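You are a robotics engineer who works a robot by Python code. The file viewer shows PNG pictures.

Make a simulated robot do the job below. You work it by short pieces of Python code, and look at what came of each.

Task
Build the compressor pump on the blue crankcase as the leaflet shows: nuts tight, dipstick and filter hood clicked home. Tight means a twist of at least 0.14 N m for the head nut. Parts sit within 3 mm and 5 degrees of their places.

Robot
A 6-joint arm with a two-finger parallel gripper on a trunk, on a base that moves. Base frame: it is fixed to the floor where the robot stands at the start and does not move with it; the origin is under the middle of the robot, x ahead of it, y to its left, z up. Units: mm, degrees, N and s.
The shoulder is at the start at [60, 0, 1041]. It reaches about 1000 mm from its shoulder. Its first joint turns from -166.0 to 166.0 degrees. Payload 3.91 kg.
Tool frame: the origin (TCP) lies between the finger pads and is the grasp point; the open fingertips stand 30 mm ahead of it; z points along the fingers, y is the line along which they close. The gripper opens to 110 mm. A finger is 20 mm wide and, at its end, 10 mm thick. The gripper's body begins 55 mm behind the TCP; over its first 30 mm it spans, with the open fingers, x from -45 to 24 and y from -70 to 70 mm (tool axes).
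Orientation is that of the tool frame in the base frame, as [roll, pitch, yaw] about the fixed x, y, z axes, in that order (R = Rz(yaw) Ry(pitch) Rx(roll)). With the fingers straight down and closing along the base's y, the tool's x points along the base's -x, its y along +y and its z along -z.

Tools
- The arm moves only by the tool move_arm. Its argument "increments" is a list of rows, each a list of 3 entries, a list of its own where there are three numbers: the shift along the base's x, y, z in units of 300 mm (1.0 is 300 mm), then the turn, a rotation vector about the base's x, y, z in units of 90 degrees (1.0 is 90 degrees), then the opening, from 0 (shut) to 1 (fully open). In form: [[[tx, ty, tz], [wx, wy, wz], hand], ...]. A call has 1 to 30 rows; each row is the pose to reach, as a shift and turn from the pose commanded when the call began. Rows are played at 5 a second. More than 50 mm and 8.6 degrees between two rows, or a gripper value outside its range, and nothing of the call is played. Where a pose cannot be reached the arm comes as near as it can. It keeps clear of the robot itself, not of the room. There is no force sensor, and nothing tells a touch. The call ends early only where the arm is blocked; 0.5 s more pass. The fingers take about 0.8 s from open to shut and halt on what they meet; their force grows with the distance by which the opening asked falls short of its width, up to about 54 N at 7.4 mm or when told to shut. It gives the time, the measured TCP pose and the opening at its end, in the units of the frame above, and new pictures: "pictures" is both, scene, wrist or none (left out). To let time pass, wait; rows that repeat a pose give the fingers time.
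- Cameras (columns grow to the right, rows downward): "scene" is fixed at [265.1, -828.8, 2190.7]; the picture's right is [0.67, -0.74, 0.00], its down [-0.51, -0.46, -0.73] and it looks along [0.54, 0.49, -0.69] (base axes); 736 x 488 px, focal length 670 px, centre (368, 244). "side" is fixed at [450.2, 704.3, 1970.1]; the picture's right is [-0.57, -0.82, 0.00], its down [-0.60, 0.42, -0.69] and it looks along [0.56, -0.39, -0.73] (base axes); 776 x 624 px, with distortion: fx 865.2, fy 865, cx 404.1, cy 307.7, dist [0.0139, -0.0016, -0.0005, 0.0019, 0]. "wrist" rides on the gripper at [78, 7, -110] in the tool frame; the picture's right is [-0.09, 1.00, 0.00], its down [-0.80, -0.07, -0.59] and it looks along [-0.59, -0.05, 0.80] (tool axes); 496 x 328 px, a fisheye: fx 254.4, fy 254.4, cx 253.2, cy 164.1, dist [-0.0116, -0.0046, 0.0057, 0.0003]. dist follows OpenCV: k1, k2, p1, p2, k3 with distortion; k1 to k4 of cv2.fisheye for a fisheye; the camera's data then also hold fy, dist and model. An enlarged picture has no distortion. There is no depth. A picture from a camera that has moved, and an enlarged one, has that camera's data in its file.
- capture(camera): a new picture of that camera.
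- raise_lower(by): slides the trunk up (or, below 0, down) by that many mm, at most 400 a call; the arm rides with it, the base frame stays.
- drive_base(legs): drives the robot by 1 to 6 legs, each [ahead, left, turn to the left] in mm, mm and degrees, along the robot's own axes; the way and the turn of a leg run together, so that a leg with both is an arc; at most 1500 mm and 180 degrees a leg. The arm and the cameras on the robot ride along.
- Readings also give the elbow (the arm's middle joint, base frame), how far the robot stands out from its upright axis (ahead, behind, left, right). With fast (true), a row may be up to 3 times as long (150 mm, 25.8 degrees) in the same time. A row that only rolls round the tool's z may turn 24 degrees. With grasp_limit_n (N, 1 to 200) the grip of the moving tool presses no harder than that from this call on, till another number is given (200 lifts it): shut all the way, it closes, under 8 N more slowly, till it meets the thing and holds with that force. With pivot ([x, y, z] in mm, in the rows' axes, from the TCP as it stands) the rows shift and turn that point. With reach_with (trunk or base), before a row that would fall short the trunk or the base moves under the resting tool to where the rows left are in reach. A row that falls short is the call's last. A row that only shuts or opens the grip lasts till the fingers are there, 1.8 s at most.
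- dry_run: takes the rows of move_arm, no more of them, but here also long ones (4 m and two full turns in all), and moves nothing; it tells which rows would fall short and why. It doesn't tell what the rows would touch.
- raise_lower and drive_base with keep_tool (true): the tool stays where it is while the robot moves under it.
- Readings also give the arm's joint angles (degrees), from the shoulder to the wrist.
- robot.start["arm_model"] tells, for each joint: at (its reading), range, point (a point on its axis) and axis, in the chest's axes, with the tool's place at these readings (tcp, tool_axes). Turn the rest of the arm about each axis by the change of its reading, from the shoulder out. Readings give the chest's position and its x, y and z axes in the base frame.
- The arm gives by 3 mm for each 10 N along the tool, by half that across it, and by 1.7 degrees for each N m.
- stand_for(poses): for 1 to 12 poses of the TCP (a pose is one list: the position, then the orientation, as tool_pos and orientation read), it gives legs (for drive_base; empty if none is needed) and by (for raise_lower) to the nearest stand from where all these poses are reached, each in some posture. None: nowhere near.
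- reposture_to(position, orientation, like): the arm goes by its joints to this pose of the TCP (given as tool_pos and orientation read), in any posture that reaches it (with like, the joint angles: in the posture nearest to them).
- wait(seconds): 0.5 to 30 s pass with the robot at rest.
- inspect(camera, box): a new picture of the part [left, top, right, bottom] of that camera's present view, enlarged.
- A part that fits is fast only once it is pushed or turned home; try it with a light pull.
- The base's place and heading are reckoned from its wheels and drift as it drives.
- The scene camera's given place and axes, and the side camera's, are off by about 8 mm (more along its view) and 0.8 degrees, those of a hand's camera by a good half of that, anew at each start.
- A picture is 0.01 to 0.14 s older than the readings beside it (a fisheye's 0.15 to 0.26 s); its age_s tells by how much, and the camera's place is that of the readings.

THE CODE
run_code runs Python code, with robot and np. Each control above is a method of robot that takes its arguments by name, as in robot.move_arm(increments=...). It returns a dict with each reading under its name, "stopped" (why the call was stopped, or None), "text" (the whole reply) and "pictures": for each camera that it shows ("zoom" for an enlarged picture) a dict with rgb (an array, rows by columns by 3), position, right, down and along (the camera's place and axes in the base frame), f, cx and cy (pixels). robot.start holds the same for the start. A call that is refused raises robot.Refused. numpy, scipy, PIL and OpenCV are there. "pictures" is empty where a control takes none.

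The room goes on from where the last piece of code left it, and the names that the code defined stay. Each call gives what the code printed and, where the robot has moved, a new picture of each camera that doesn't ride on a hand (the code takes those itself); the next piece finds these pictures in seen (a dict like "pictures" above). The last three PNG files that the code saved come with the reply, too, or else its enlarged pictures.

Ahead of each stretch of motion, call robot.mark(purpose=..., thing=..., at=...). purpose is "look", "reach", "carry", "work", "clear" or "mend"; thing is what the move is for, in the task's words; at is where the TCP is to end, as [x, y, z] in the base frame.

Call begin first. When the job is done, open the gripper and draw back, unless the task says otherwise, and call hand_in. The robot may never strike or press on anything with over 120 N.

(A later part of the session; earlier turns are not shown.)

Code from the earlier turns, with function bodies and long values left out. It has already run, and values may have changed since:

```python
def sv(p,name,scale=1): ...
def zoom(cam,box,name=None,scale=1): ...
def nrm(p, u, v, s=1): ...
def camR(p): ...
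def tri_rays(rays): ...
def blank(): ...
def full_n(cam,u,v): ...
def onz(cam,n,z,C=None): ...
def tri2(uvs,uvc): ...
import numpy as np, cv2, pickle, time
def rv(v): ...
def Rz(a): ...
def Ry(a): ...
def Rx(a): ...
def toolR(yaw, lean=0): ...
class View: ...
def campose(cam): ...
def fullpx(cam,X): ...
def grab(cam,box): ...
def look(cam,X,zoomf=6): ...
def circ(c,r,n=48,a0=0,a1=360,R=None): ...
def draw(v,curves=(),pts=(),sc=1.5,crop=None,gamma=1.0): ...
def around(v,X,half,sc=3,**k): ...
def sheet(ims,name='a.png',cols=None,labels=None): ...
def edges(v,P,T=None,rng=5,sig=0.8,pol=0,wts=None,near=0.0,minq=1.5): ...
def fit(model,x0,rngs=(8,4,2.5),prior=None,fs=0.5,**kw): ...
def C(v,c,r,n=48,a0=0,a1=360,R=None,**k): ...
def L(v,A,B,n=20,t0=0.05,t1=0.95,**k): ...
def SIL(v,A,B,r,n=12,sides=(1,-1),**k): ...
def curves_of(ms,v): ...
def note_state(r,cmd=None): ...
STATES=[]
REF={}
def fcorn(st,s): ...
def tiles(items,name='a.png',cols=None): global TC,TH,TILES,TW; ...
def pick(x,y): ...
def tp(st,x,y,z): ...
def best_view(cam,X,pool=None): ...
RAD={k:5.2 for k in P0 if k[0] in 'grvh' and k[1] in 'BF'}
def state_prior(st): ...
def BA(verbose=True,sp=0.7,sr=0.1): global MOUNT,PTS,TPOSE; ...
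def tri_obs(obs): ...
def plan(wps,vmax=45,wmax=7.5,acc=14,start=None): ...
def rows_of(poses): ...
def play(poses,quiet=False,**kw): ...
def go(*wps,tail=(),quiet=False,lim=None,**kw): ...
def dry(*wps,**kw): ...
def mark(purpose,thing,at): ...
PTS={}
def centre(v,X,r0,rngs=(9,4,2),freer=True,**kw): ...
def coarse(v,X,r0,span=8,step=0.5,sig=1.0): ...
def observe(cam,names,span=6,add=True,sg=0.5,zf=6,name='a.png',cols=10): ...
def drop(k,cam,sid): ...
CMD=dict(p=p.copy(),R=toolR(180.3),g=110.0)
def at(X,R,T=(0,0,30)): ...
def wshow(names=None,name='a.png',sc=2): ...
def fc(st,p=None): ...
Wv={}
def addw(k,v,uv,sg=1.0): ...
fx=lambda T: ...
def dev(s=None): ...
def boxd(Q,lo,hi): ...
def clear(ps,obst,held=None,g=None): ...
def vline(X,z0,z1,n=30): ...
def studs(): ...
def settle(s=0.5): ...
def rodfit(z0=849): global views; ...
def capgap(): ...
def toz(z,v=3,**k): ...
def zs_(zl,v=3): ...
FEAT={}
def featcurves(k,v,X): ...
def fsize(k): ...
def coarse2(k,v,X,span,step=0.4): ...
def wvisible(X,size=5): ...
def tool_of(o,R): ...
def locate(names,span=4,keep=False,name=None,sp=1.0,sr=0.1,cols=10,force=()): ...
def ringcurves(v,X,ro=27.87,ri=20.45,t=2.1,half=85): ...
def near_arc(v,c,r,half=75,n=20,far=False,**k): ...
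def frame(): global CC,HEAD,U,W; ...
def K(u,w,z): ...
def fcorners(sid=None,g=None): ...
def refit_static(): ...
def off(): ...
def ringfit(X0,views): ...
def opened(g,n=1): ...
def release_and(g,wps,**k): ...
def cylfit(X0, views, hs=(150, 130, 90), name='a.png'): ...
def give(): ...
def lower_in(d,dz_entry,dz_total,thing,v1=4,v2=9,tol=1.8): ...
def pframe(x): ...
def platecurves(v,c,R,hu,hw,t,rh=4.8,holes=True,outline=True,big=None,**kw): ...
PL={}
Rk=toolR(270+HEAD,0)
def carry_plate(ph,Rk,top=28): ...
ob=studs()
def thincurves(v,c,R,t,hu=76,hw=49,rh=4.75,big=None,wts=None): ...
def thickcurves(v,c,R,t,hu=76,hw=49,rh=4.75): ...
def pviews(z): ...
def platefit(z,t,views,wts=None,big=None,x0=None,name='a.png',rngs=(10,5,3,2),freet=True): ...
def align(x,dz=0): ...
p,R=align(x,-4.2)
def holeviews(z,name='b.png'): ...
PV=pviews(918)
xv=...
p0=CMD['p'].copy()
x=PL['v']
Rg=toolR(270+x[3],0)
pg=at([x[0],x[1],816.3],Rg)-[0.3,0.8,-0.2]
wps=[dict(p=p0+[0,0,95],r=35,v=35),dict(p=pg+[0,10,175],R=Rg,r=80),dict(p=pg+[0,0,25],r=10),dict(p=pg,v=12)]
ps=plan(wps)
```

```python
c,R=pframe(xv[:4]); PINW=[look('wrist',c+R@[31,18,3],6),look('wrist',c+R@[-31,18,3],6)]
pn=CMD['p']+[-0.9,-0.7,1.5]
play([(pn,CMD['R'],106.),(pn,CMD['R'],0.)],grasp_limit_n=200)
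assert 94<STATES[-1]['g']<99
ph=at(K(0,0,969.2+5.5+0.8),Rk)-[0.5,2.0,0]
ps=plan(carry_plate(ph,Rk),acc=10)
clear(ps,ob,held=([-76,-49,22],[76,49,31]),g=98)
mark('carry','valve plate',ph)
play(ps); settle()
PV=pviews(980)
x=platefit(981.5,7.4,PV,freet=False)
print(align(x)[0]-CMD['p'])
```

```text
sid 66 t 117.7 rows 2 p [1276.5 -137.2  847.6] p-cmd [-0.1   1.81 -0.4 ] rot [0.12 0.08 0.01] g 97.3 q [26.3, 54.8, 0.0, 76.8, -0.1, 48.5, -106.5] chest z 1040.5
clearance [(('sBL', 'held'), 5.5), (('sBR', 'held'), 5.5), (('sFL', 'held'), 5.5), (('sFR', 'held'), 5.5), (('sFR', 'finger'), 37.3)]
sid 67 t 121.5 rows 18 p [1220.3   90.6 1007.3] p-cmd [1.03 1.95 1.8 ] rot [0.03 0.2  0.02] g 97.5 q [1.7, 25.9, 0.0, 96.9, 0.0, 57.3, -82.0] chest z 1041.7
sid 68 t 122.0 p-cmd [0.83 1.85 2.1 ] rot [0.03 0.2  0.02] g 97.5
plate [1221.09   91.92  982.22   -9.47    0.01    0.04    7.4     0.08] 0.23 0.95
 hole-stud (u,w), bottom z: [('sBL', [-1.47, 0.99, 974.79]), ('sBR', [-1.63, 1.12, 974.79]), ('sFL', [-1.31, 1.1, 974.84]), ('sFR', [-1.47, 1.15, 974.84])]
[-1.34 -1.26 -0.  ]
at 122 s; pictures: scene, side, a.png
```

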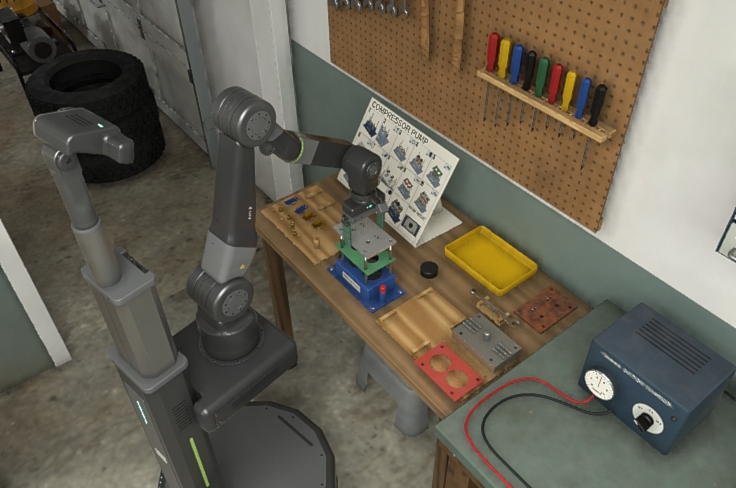

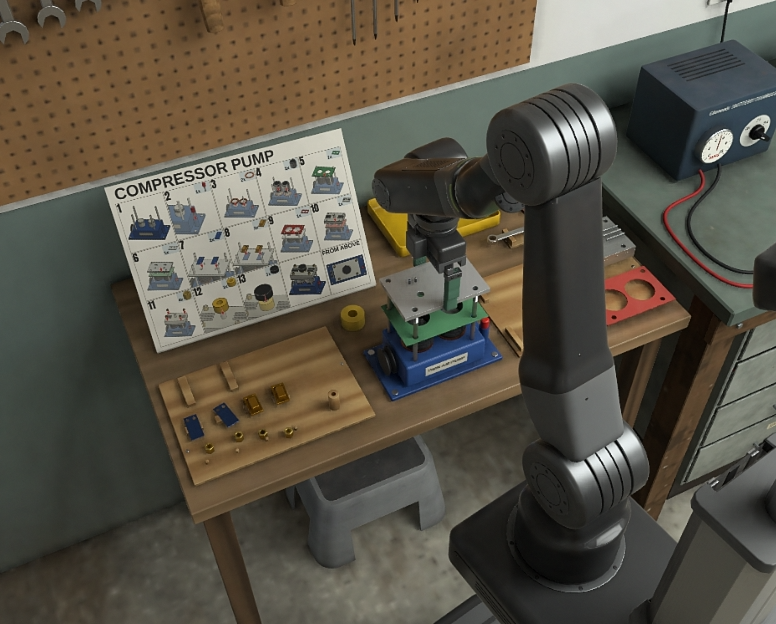

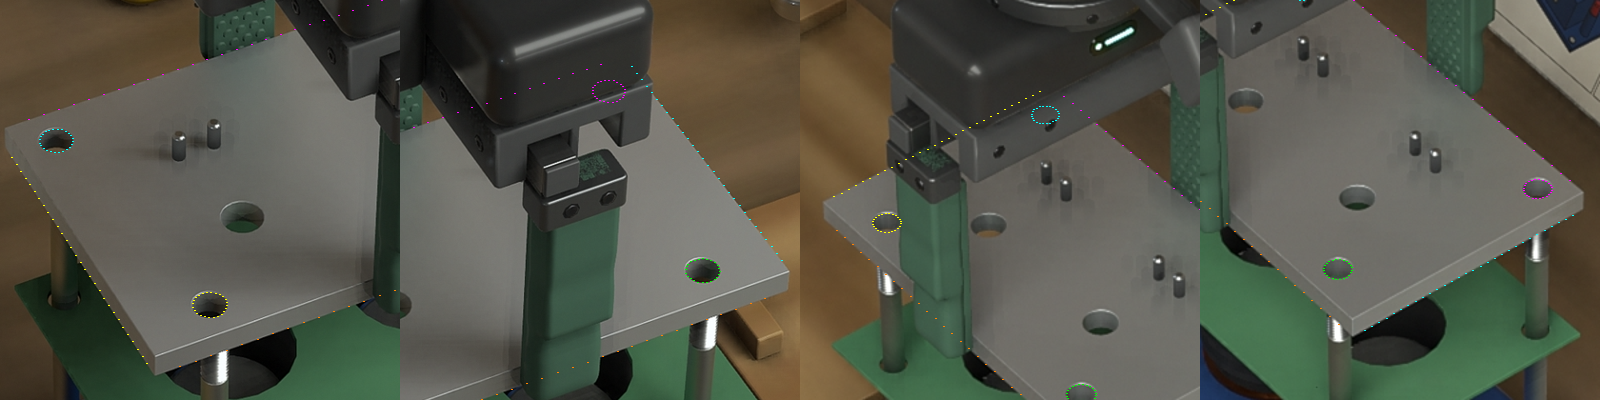

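```python
def approach_plate(x,t,gain=0.75,**kw):
    c,R=pframe(x[:6]); zb=c[2]-t
    p,Rn=align(x,971.0-zb); p[:2]=CMD['p'][:2]+gain*(p[:2]-CMD['p'][:2])
    go(dict(p=p,R=Rn,v=3)); settle()
    global PV
    PV=pviews(971+t)
    x=platefit(971.3+t,t,PV,name=None,**kw)
    return x,(align(x)[0]-CMD['p'])[:2]
x,d=approach_plate(x,7.4,freet=False); print(d)
if np.linalg.norm(d)<1.1:
    zb=x[2]-7.4
    ok=lower_in(d*0.7,zb-969.2+5,zb-917.9+0.6,'valve plate',v1=3,v2=10,tol=2.5); settle()
    PV=pviews(925)
    x=platefit(925.4,7.4,PV,freet=False)
```

```text
sid 69 t 122.8 rows 2 p [1218.3   89.8 1002.6] p-cmd [0.04 2.09 0.92] rot [0.04 0.24 0.06] g 97.5 q [2.0, 26.1, 0.0, 97.5, 0.0, 56.5, -82.2] chest z 1041.7
sid 70 t 123.3 p-cmd [0.14 2.19 1.02] rot [0.04 0.24 0.06] g 97.5
plate [1219.15   90.4   977.48   -9.47    0.01    0.07    7.4     0.09] 0.24 0.94
 hole-stud (u,w), bottom z: [('sBL', [0.35, -0.68, 970.02]), ('sBR', [0.19, -0.54, 970.03]), ('sFL', [0.51, -0.57, 970.12]), ('sFR', [0.36, -0.52, 970.13])]
[0.59 0.26]
sid 71 t 124.2 rows 2 p [1218.1   88.7  995.7] p-cmd [-0.57  0.81 -0.1 ] rot [0.04 0.24 0.06] g 97.5 q [2.0, 26.8, 0.0, 97.9, 0.0, 55.4, -82.2] chest z 1041.7
sid 72 t 125.5 rows 6 p [1217.7   89.7  951.3] p-cmd [-0.97  1.81  2.4 ] rot [0.02 0.14 0.06] g 97.5 q [2.1, 31.5, 0.0, 100.4, 0.1, 48.1, -82.4] chest z 1041.8
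give 1.3777933014855535
sid 73 t 126.0 p-cmd [-0.97  1.81  2.4 ] rot [0.02 0.14 0.06] g 97.5
plate [1218.96   89.89  925.98   -9.43   -0.11   -0.35    9.     -0.26] 0.4 0.9
 hole-stud (u,w), bottom z: [('sBL', [0.87, -0.77, 917.16]), ('sBR', [0.7, -0.53, 917.29]), ('sFL', [1.08, -0.64, 916.69]), ('sFR', [0.92, -0.52, 916.79])]
at 126 s; pictures: scene, side, a.png
```

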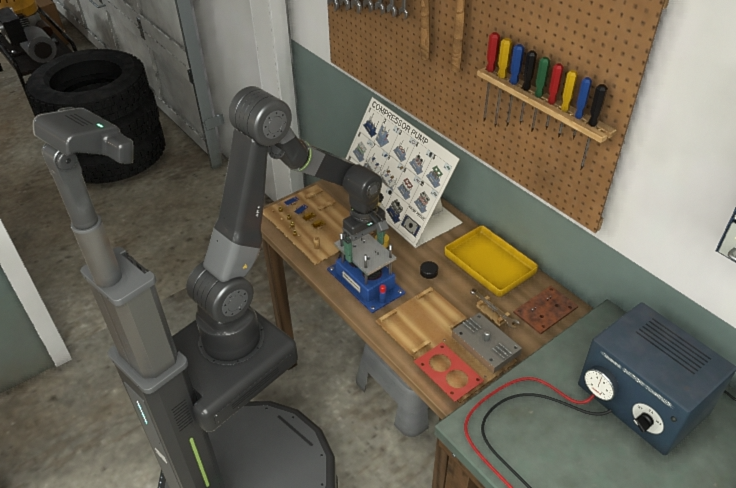

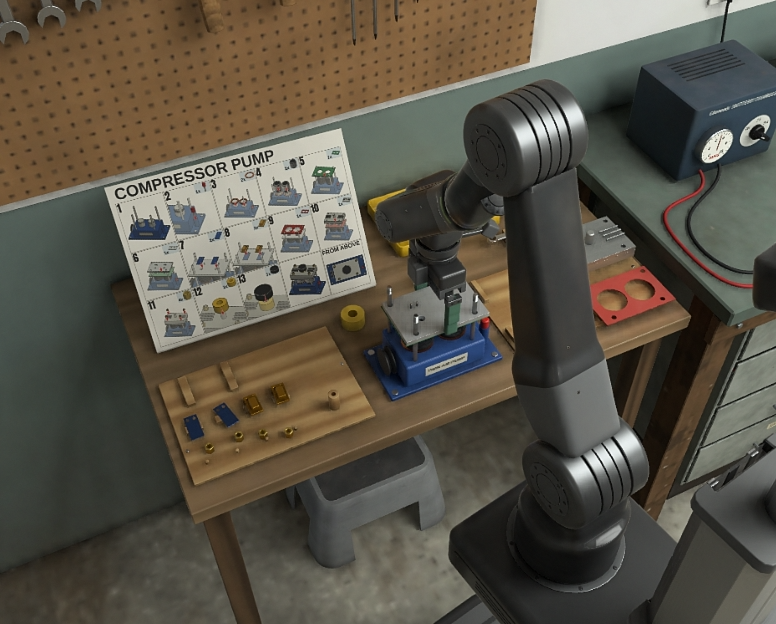

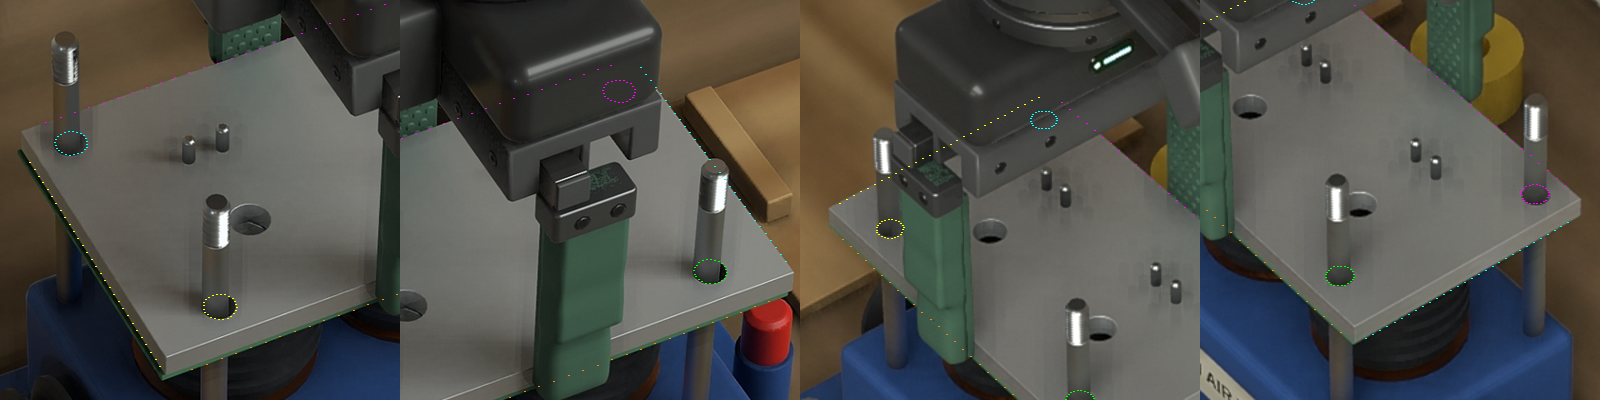

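```python
lib10=r'''
def reedcurves(v,c,R,hu,hw,hx,hy,rh,t=0.6,holes=True,wts=(-1,0,1),minq=2):
    o=[];kw=dict(wts=wts,minq=minq);n=R[:,2];cam=v.pose()[0]
    Q=[c+R@np.array([a*hu,b*hw,0]) for a,b in ((-1,-1),(1,-1),(1,1),(-1,1))]
    for i in range(4):
        A,B=Q[i],Q[(i+1)%4]; near=(cam-A)@np.cross(B-A,n)>0; dz=n*t if near else 0
        o.append(L(v,A-dz,B-dz,20,**kw))
    if holes:
        for s in (-1,1):
            X=c+R@[s*hx,hy,0]; d=R.T@(cam-X); a=np.degrees(np.arctan2(d[1],d[0]))
            o+=[C(v,X,rh,12,a-80,a+80,R=R,**kw),C(v,X-n*t,rh,12,a+100,a+260,R=R,**kw)]
    return o
'''
open('lib.py','a').write(lib10); exec(lib10)
RE={};items=[]
for e in ('e1','e2'):
    Q=np.array([PTS[e+k] for k in ('BL','BR','FL','FR')]); c=Q.mean(0); w=Q[0]-Q[2]+Q[1]-Q[3]; hd=np.degrees(np.arctan2(w[1],w[0]))
    vs_=[REF['L2','side'],REF['s2'],REF['c2'],Wv['reed']]
    def m(x):
        c,R=pframe(x[:4]); return sum([reedcurves(v,c,R,*x[4:10]) for v in vs_[:3]],[])
    x,info=fit(m,[*c,hd,np.linalg.norm(Q[0]-Q[1])/2,np.linalg.norm(w)/4,5.2,15,2.6,0.6],rngs=(6,3,2),prior=lambda y:(y[9]-0.6)*2); RE[e]=x; print(e,x,round(info['med'],2),round(info['inl'],2))
    ms=m(x); items+=[(vs_[0],c,100,2.2,dict(curves=curves_of(ms,vs_[0]))),(vs_[2],c,55,4,dict(curves=curves_of(ms,vs_[2])))]
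# pins, from the plate's resting place
c,R=pframe(xv[:4]); vs_=[REF['V1','side'],REF['V2','side'],REF['V1b','scene'],REF['V2b','scene']]+PINW
for v,uv in ((REF['s4'],(176,428)),(REF['s4'],(201,419)),(REF['s4'],(316,378)),(REF['s4'],(341,369)),(REF['s4'],(226,471)),(REF['s4'],(366,420))): print(R.T@(v.onz(uv,c[2],1.5)-c))
items+=[(PINW[0],c+R@[31,18,3],110,2,dict(gamma=0.8)),(PINW[1],c+R@[-31,18,3],110,2,dict(gamma=0.8)),(REF['L4','side'],[1305,372,820],220,1,{}),(Wv['ret'],[1305,372,820],220,1,{})]
tiles(items,'a.png',4)
```

```text
e1 [1314.6   505.74  813.66   -9.54   10.95   23.95    5.5    17.      2.58    0.3 ] 0.11 1.0
e2 [1306.4   451.37  813.72    3.87   10.9    23.91    5.49   17.      2.6     0.4 ] 0.12 1.0
[-36.4   16.02   0.  ]
[-25.38  16.13   0.  ]
[25.75 16.47  0.  ]
[37.02 16.58  0.  ]
[-30.84 -12.21   0.  ]
[ 31.04 -11.62   0.  ]
at 126 s; pictures: a.png
```

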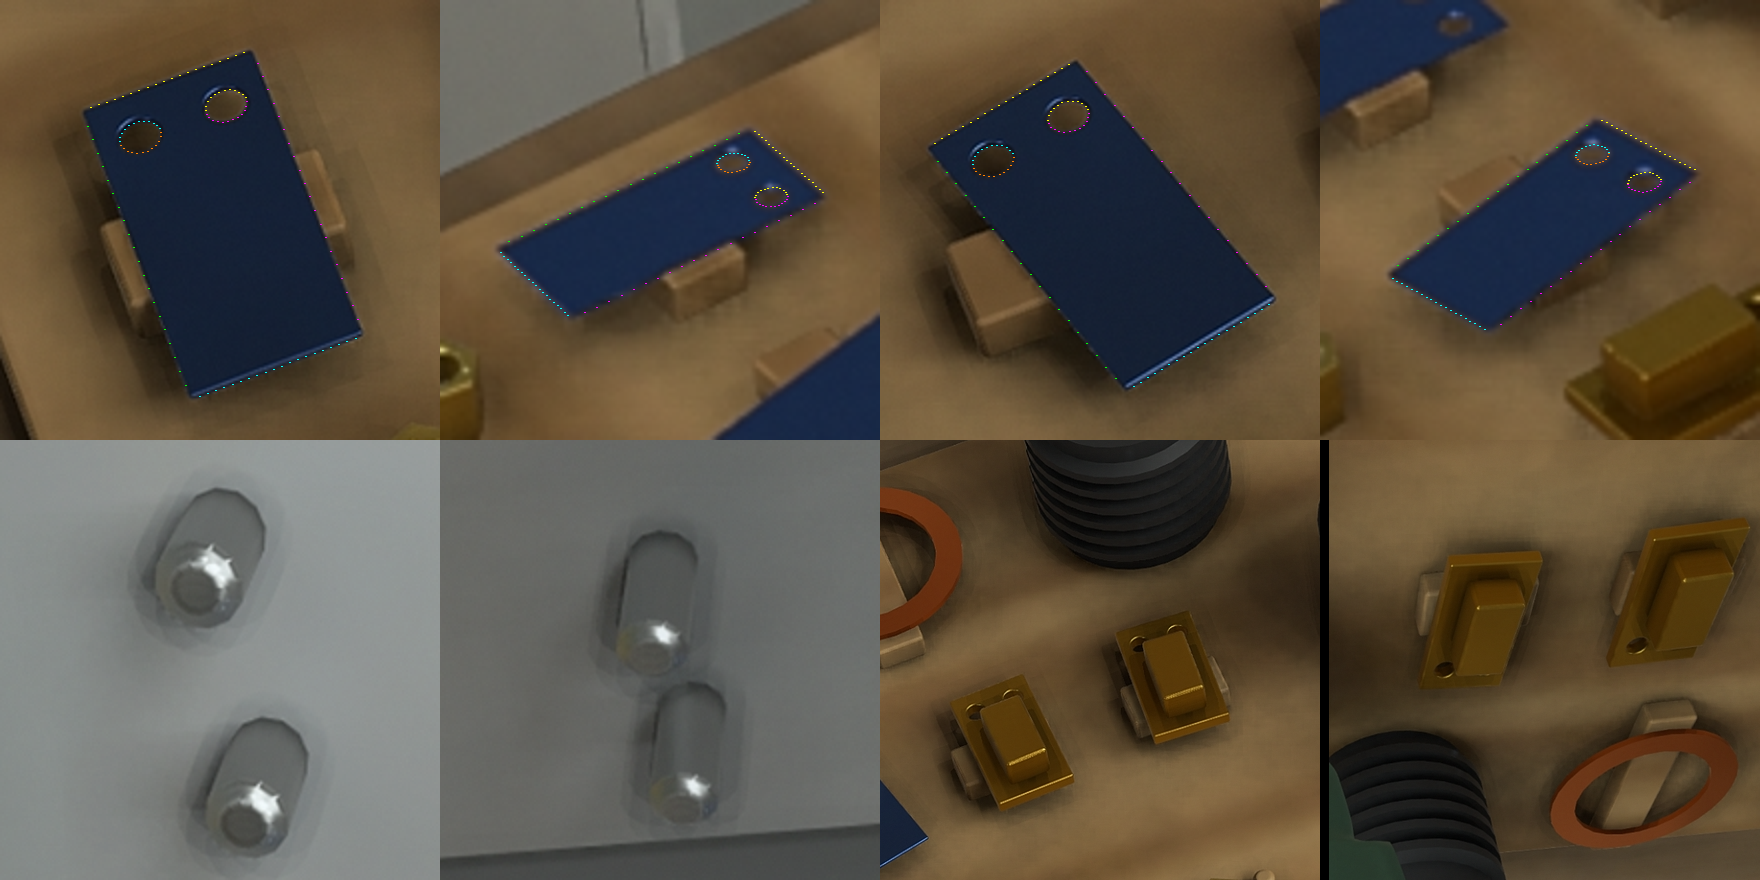

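```python
for e in RE:
    PTS[e]=RE[e][:3]+[0,0,0.1]
    FEAT[e]=((lambda e:(lambda v,X:reedcurves(v,X,Rz(RE[e][3]-90),10.95,23.95,5.5,17,2.6,0.6)))(e),26)
p0=CMD['p'].copy()
mark('clear','valve plate',p0+[0,0,80])
play(opened(110),quiet=True)
x=RE['e2']; Rg=toolR(270+x[3],0)
pg=at([x[0],x[1],811.3],Rg)-[0.5,2.2,1.0]
wps=[dict(p=p0+[0,0,85],r=30,v=35),dict(p=p0+[25,130,95],g=85,r=60),dict(p=pg+[0,-5,130],R=Rg,g=56,r=80),dict(p=pg+[0,0,25],r=10),dict(p=pg,v=10)]
ps=plan(wps); clear(ps,ob)
mark('reach','reed',pg)
play(ps); settle()
locate(['e2','e1','nut2','nut3','nut4'],name='b.png',force=['e2'])
print('tips',fcorners().mean(0),RE['e2']); wshow([])
```

```text
clearance [(('sFL', 'finger'), 40.6), (('sFR', 'finger'), 40.8), (('sBL', 'finger'), 42.1), (('sFL', 'body'), 44.8), (('sBL', 'body'), 48.7)]
sid 75 t 131.3 rows 19 p [1306.   450.7  841.2] p-cmd [0.1  1.53 0.9 ] rot [0.19 0.11 0.13] g 55.7 q [-35.4, 56.7, 0.0, 73.9, 0.3, 49.4, -58.4] chest z 1041.8
sid 76 t 131.8 p-cmd [0.1  1.53 0.8 ] rot [0.19 0.11 0.13] g 55.7
locate {'e2': 0.8, 'nut3': 3.3, 'nut4': 0.8} vs reading [-0.18  0.56 -0.81  0.73 -0.85  0.73] sd [0.15 0.14 0.27]
state 76 true-cmd [ 0.95  1.69 -0.63] rot [0.24 0.09 0.23]
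tips [1306.79  450.98  809.67] [1306.4   451.37  813.72    3.87   10.9    23.91    5.49   17.      2.6     0.4 ]
at 132 s; pictures: scene, side, b.png, a.png
```

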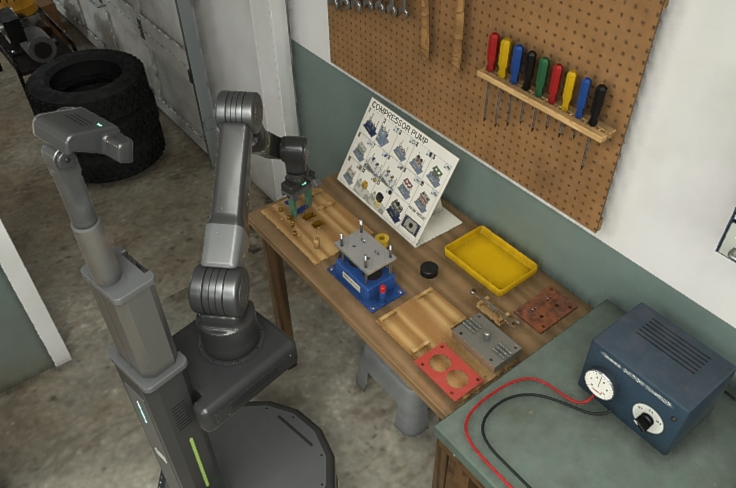

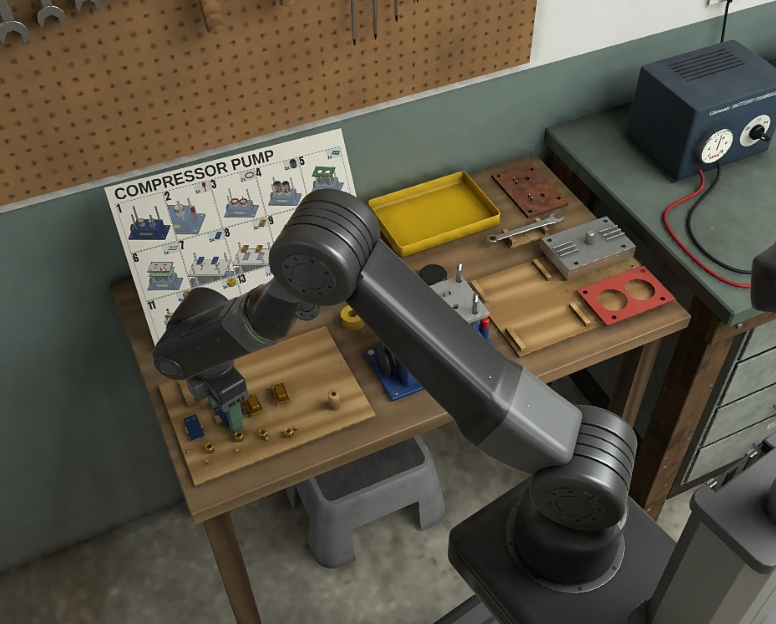

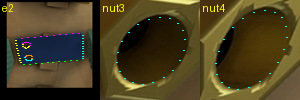

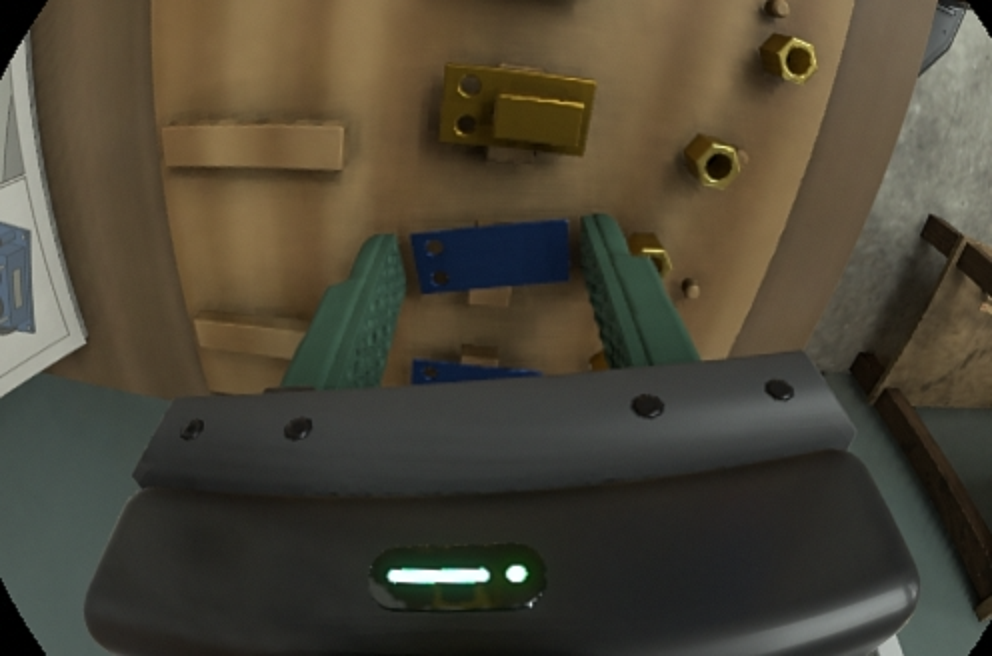

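```python
RETW=look('wrist',[1296,400,820],3.2)
RETW.fix=RETW.pose()
pn=CMD['p']+[-0.3,0.3,0.6]
play([(pn,CMD['R'],0.)],grasp_limit_n=15)
assert 44<STATES[-1]['g']<50
ZV=925.9
PC=np.array([1219.1,90.0,0])
def KP(u,w,z): return PC+u*U+w*W+np.array([0,0,z])
ph=at(KP(-31,0,ZV+9+4-3.0),Rk)-[0.7,2.0,0]
def carry_left(ph,Rk,top=1030):
    p0=CMD['p'].copy()
    return [dict(p=p0+[0,0,12],v=10,r=5),dict(p=[p0[0]-10,p0[1]-30,top+5],r=100,v=45),dict(p=[ph[0],ph[1],top],R=Rk,r=28),dict(p=ph+[0,0,14],v=28,r=4),dict(p=ph,v=8)]
ps=plan(carry_left(ph,Rk)); ob2=studs(); clear(ps,ob2,held=([-11,-24,26],[11,24,28]),g=48)
mark('carry','reed',ph)
play(ps); settle()
X=KP(-31,5,ZV+8)
vw=look('wrist',X,3.2); vs=look('side',X); vc=look('scene',X)
wshow([]); tiles([(vw,X,200,1.5,dict(gamma=0.8)),(vs,X,120,2.5,dict(gamma=0.8)),(vc,X,75,4,dict(gamma=0.8))],'b.png')
```

```text
sid 77 t 133.0 rows 1 p [1306.2  451.3  840.8] p-cmd [ 0.6   1.83 -0.1 ] rot [0.07 0.41 0.23] g 47.8 q [-35.5, 56.8, 0.0, 73.6, 0.2, 49.9, -58.3] chest z 1041.8
clearance [(('sFL', 'finger'), 12.0), (('sFL', 'held'), 15.9), (('sBL', 'finger'), 22.9), (('sBL', 'held'), 25.9), (('sBL', 'body'), 51.9)]
sid 78 t 137.6 rows 18 p [1223.4  119.6  966.9] p-cmd [-0.13  1.03  1.  ] rot [0.12 0.08 0.02] g 47.7 q [-2.2, 29.8, 0.0, 99.4, 0.1, 50.8, -78.1] chest z 1041.8
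sid 79 t 138.1 p-cmd [-0.13  0.93  1.  ] rot [0.12 0.08 0.02] g 47.7
at 138 s; pictures: scene, side, a.png, b.png
```

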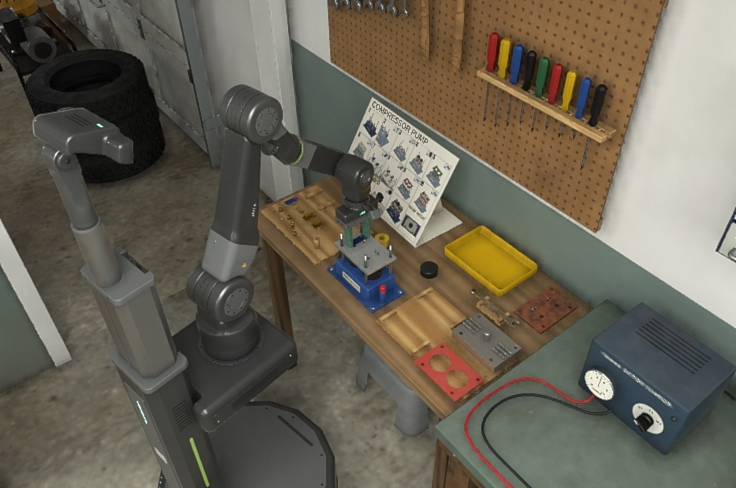

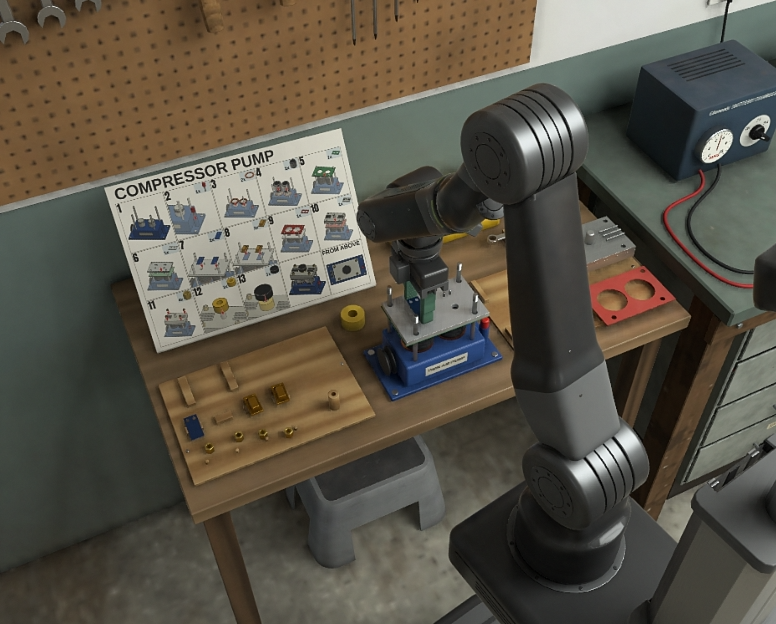

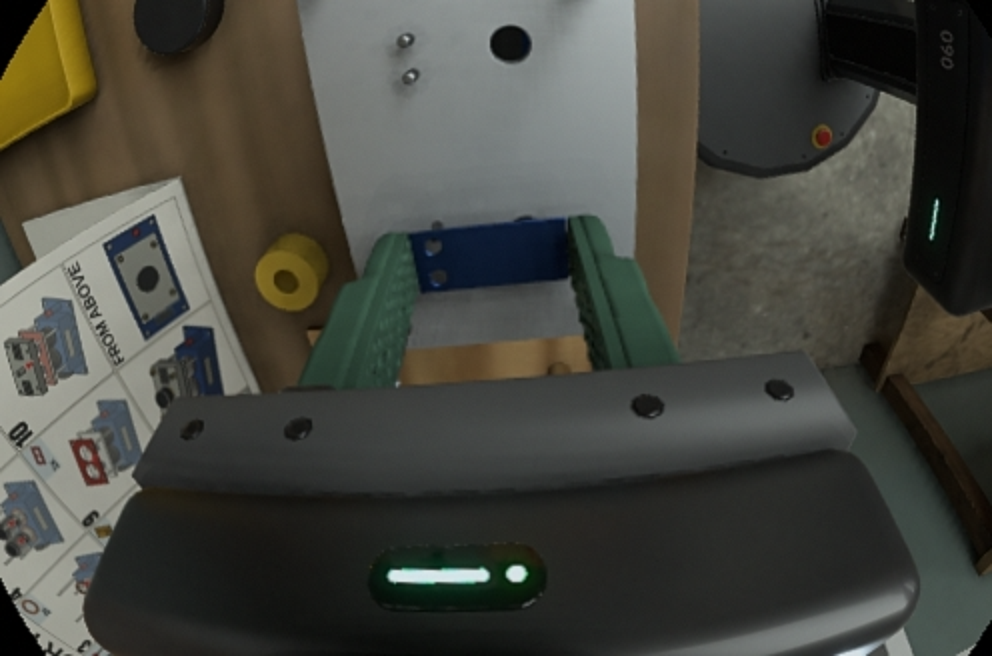

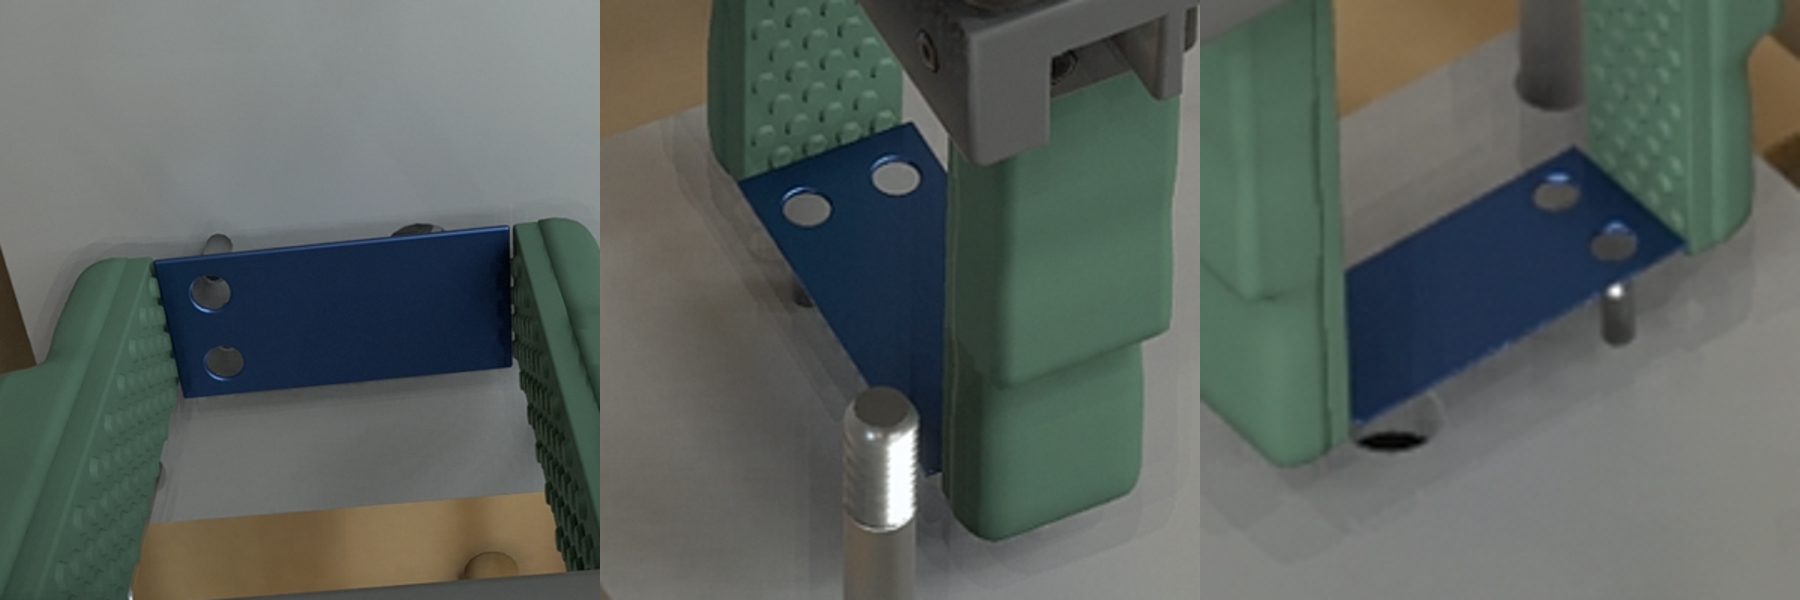

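```python
lib11=r'''
def pincurves(v,c,R,P,which=(0,1,2,3),top=True,base=True):
    o=[];n=R[:,2]
    for i,uu in enumerate((-31-5.5,-31+5.5,31-5.5,31+5.5)):
        if i not in which: continue
        B=c+R@[uu,P[0],0]
        o+=SIL(v,B+n*1.2,B+n*(P[2]-2),P[1],8)
        if base: o.append(near_arc(v,B,P[1],60,8,R=None))
        if top: o.append(near_arc(v,B+n*P[2],1.0,50,6,far=True))
    return o
def topedges(v,c,R,hu=76.1,hw=49.1):
    Q=[c+R@np.array([a*hu,b*hw,0]) for a,b in ((-1,-1),(1,-1),(1,1),(-1,1))]; cam=v.pose()[0];o=[]
    for i in range(4):
        A,B=Q[i],Q[(i+1)%4]
        if (cam-A)@np.cross(B-A,R[:,2])<=0: o.append(L(v,A,B,40))
    return o
'''
open('lib.py','a').write(lib11); exec(lib11)
c,R=pframe(xv[:4]); vs_=[REF['V1','side'],REF['V2','side'],REF['V1b','scene'],REF['V2b','scene']]
def m(x): return sum([pincurves(v,c+R@[x[3],0,0],R,x)+[C(v,c+R@[s*31+x[6],x[4],0],x[5],30) for s in (-1,1)] for v in vs_],[])
PIN,info=fit(m,[17,2,9,0,-12,6,0],rngs=(4,2.5,1.5)); print('pins',PIN,info['med'],info['inl'])
ms=m(PIN); items=[(vs_[0],c+R@[-31,5,3],70,2.8,dict(curves=curves_of(ms,vs_[0])))]
VV=[look('side',K(45,0,926)),look('scene',K(45,0,926)),vs,vc]
def m(x):
    c,R=pframe(x[:4]); o=[]
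    for v in VV[:2]: o+=pincurves(v,c,R,PIN,(2,3))+[C(v,c+R@[31,PIN[4],0],PIN[5],30)]+topedges(v,c,R)
    o+=pincurves(vc,c,R,PIN,(1,),top=False)+topedges(vs,c,R)
    return o
VP,info=fit(m,[*PC[:2],ZV,HEAD],rngs=(6,3,2)); print('plate',VP,info['med'],info['inl'])
ms=m(VP); items+=[(v,K(35,5,926),h,196/h,dict(curves=curves_of(ms,v))) for v,h in zip(VV[:2],(170,130))]
tiles(items,'a.png')
```

```text
pins [ 17.17   1.88   6.21   0.02 -12.07   5.92   0.06] 0.2439198069442924 0.978328173374613
plate [1219.37   89.85  925.62   -9.53] 0.2227757379609265 0.9193083573487032
at 138 s; pictures: a.png
```

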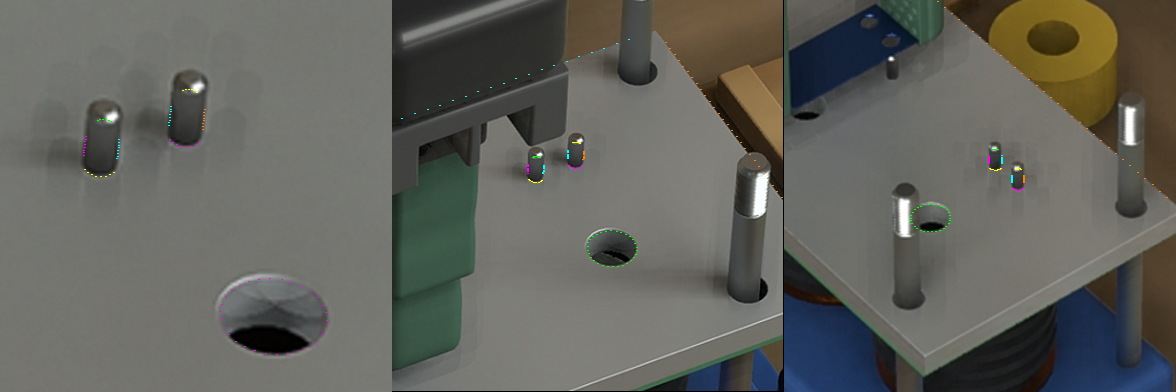

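```python
ZV=925.75; PC=np.array([VP[0],VP[1],0]); PW=17.1
for s,n in ((-1,'L'),(1,'R')):
    PTS['port'+n]=KP(s*31,-12.05,ZV); RAD['port'+n]=5.95
    for j,du in enumerate((-5.5,5.5)):
        k='pin%s%d'%(n,j); PTS[k]=KP(s*31+du,PW,ZV+8); RAD[k]=1.95
PTS['hoodtop']=PTS['hood'].copy()
def reedfit(s,z,views,name='a.png',rngs=(10,5,2.5)):
    def m(x):
        c,R=pframe(x[:6]); return sum([reedcurves(v,c,R,10.95,23.95,5.5,17,2.6,0.5,minq=3) for v in views],[])
    x,info=fit(m,[*KP(s*31,0,z),HEAD,0,0],rngs=rngs,prior=lambda y:np.array(y[4:6])*0.5); c,R=pframe(x)
    D=[c+R@[du,17,-0.6]-KP(s*31+du,PW,ZV+9) for du in (-5.5,5.5)]
    print('reed',x,round(info['med'],2),round(info['inl'],2),'hole-pin uwz',[np.array([d@U,d@W,d[2]]) for d in D])
    ms=m(x)
    if name: tiles([(v,KP(s*31,5,z-3),h,220/h,dict(curves=curves_of(ms,v),gamma=0.8,pts=[KP(s*31+du,PW,ZV+9) for du in (-5.5,5.5)])) for v,h in zip(views,[{'wrist':150,'side':90,'scene':65}[v.cam] for v in views])],name)
    return x,np.mean(D,0)
locate(['portR','pinR0','pinR1','filt'],name='b.png',span=3)
x,d=reedfit(-1,940,[vs,vc],name=None)
x,d=reedfit(-1,940,[vw,vs,vc])
```

```text
locate {'portR': 0.4, 'pinR0': 0.7, 'pinR1': 9.8, 'filt': 0.3} vs reading [ 1.12  0.58 -0.58 -0.89 -0.31 -0.74] sd [0.13 0.1  0.47]
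state 79 true-cmd [ 1.25  2.04 -0.06] rot [0.09 0.03 0.07]
reed [1224.34  120.71  939.99   -9.37   -0.49   -0.61] 0.24 0.99 hole-pin uwz [array([-0.31, -0.31,  4.8 ]), array([-0.31, -0.28,  4.88])]
reed [1224.47  120.56  939.8    -9.41   -1.09   -0.57] 0.35 0.94 hole-pin uwz [array([-0.16, -0.15,  4.57]), array([-0.16, -0.14,  4.76])]
at 138 s; pictures: b.png, a.png
```

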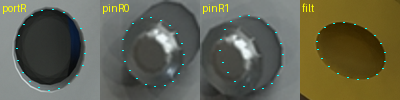

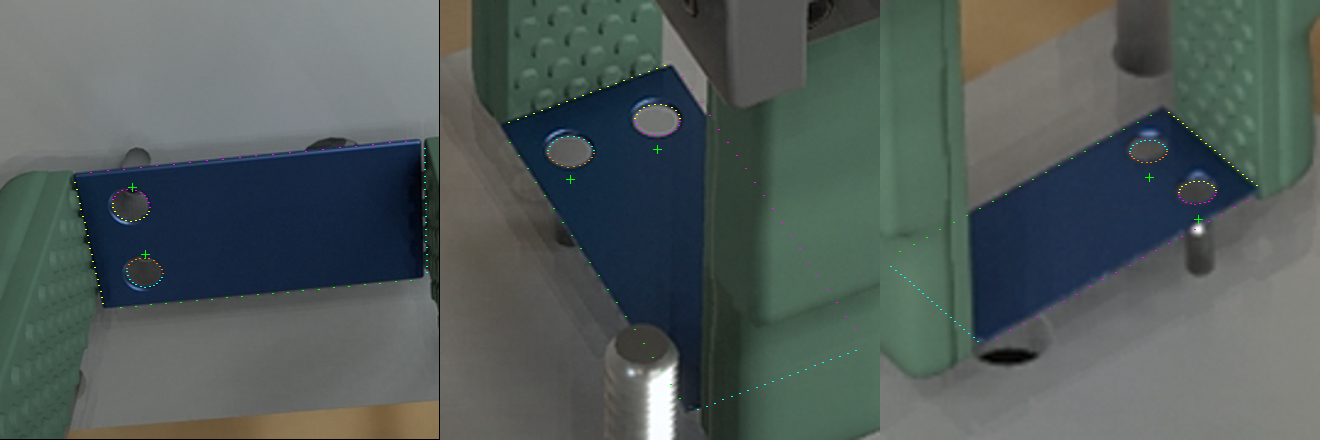

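```python
def rviews(s,z):
    X=KP(s*31,5,z); return [look('side',X),look('scene',X)]
def thread_reed(s,x,d,below):
    # below: how far the fingertips stand under the reed
    p=CMD['p']-[d[0]*0.8,d[1]*0.8,d[2]-1.3]
    R=Rz(HEAD-x[3])@CMD['R']
    go(dict(p=p,R=R,v=3)); settle()
    x,d=reedfit(s,ZV+11,rviews(s,ZV+10),name=None)
    if np.linalg.norm(d[:2])>1.0: print('not aligned'); return x,d
    zb=x[2]-0.6
    go(dict(p=CMD['p']-[d[0]*0.7,d[1]*0.7,2.5],v=2.5,r=1),dict(p=CMD['p']-[d[0]*0.7,d[1]*0.7,zb-below-(ZV+0.7)],v=3)); settle()
    X=KP(s*31,5,ZV+4); vv=rviews(s,ZV+4)
    x,d=reedfit(s,ZV+below+1.3,vv,name=None)
    tiles([(v,X,h,220/h,dict(gamma=0.8)) for v,h in zip([look('wrist',X,3.2)]+vv,(150,90,65))],'a.png')
    return x,d
tipz=fcorners()[:,2].mean(); below=x[2]-0.6-tipz; print('tips below reed',below)
mark('carry','reed',CMD['p']-[0,0,tipz-ZV-0.7])
x,d=thread_reed(-1,x,d,below)
```

```text
tips below reed 3.365217978773444
sid 80 t 139.0 rows 2 p [1222.9  120.4  962.8] p-cmd [-0.72  1.97  0.27] rot [0.12 0.08 0.13] g 47.7 q [-2.3, 30.3, 0.0, 99.6, 0.1, 50.1, -77.9] chest z 1041.9
sid 81 t 139.5 p-cmd [-0.72  1.87  0.27] rot [0.12 0.08 0.13] g 47.7
reed [1224.88  121.53  935.53   -9.27   -0.25   -0.52] 0.21 0.97 hole-pin uwz [array([-1.23,  0.07,  0.32]), array([-1.23,  0.12,  0.36])]
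not aligned
at 139 s; pictures: scene, side, 403_zoom.png, 404_zoom.png
```

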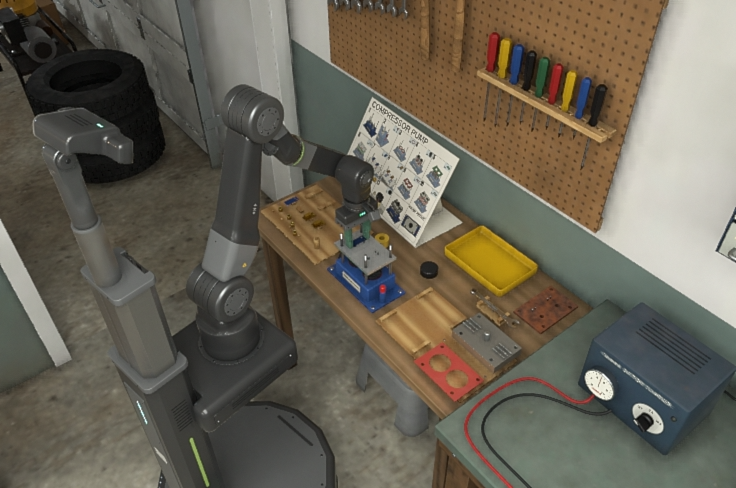

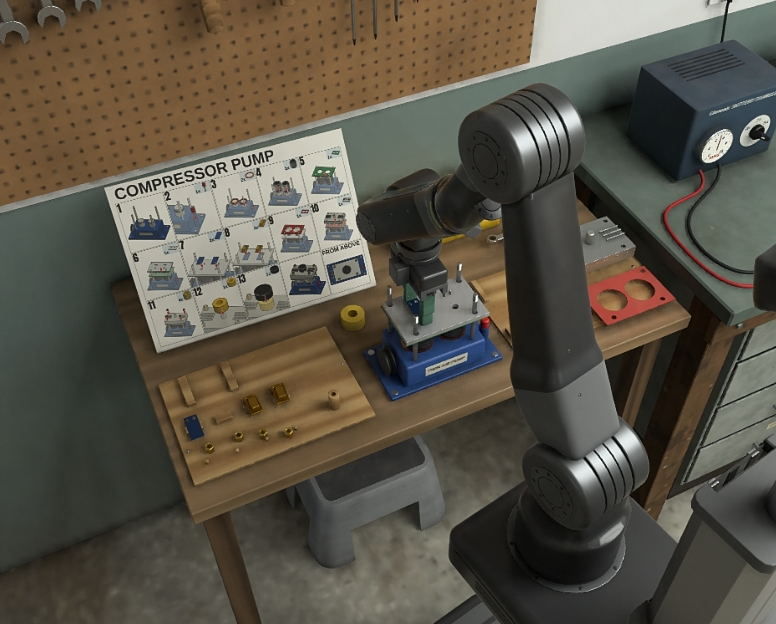

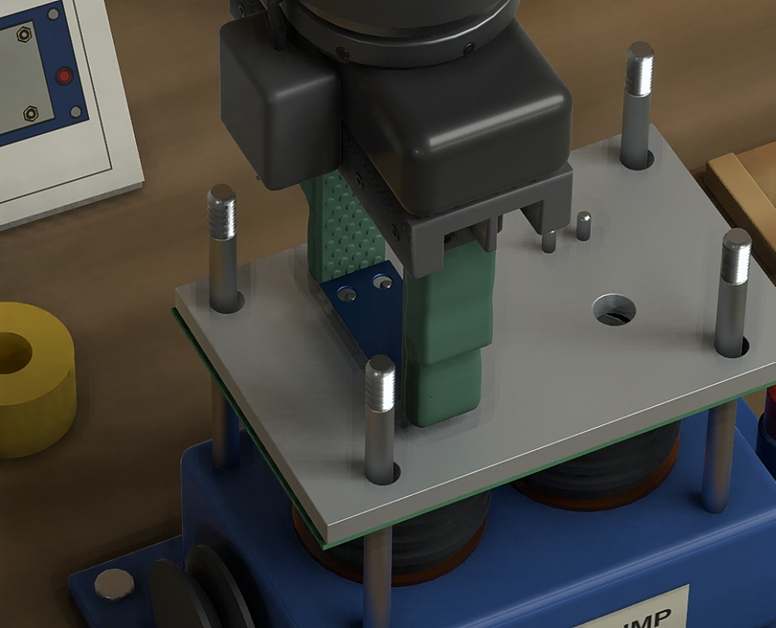

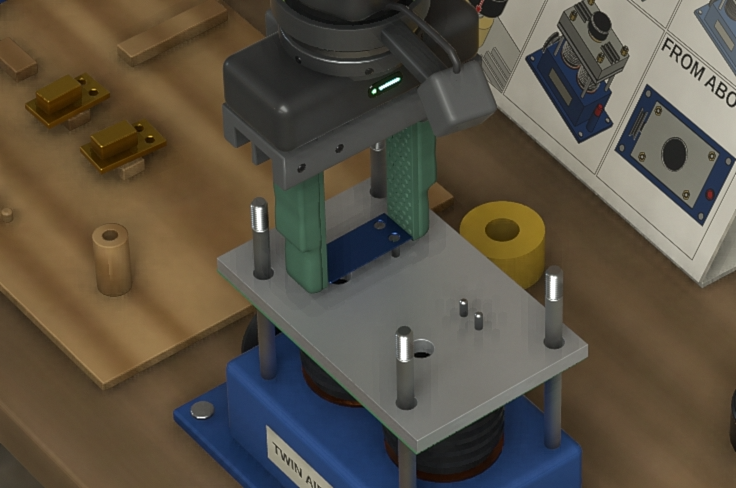

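```python
def finish_reed(s,x,d,below,gain=0.9):
    zb=x[2]-0.6; sh=np.array([d[0]*gain,d[1]*gain,0]); p0=CMD['p'].copy(); dz=zb-below-(ZV+0.8)
    ps=[(p0-sh,CMD['R'],0.)]+plan([dict(p=p0-sh-[0,0,dz],v=2.5)],start=(p0-sh,CMD['R'],0.))
    play(ps); settle()
    X=KP(s*31,5,ZV+4); vv=rviews(s,ZV+4)
    x,d=reedfit(s,ZV+below+1.3,vv,name=None)
    tiles([(v,X,h,220/h,dict(gamma=0.8)) for v,h in zip([look('wrist',X,3.2)]+vv,(150,90,65))],'a.png')
    return x,d
x,d=finish_reed(-1,x,d,below)
```

```text
sid 82 t 140.5 rows 4 p [1224.2  120.6  957.9] p-cmd [0.85 3.25 0.38] rot [0.12 0.08 0.13] g 47.7 q [-2.1, 30.9, 0.0, 99.7, 0.1, 49.5, -78.1] chest z 1041.8
sid 83 t 141.0 p-cmd [0.85 3.15 0.48] rot [0.12 0.08 0.13] g 47.7
reed [1225.08  120.44  930.79   -9.16   -0.31   -0.21] 0.27 0.9 hole-pin uwz [array([-0.22,  0.44, -4.51]), array([-0.22,  0.51, -4.46])]
at 141 s; pictures: scene, side, a.png
```

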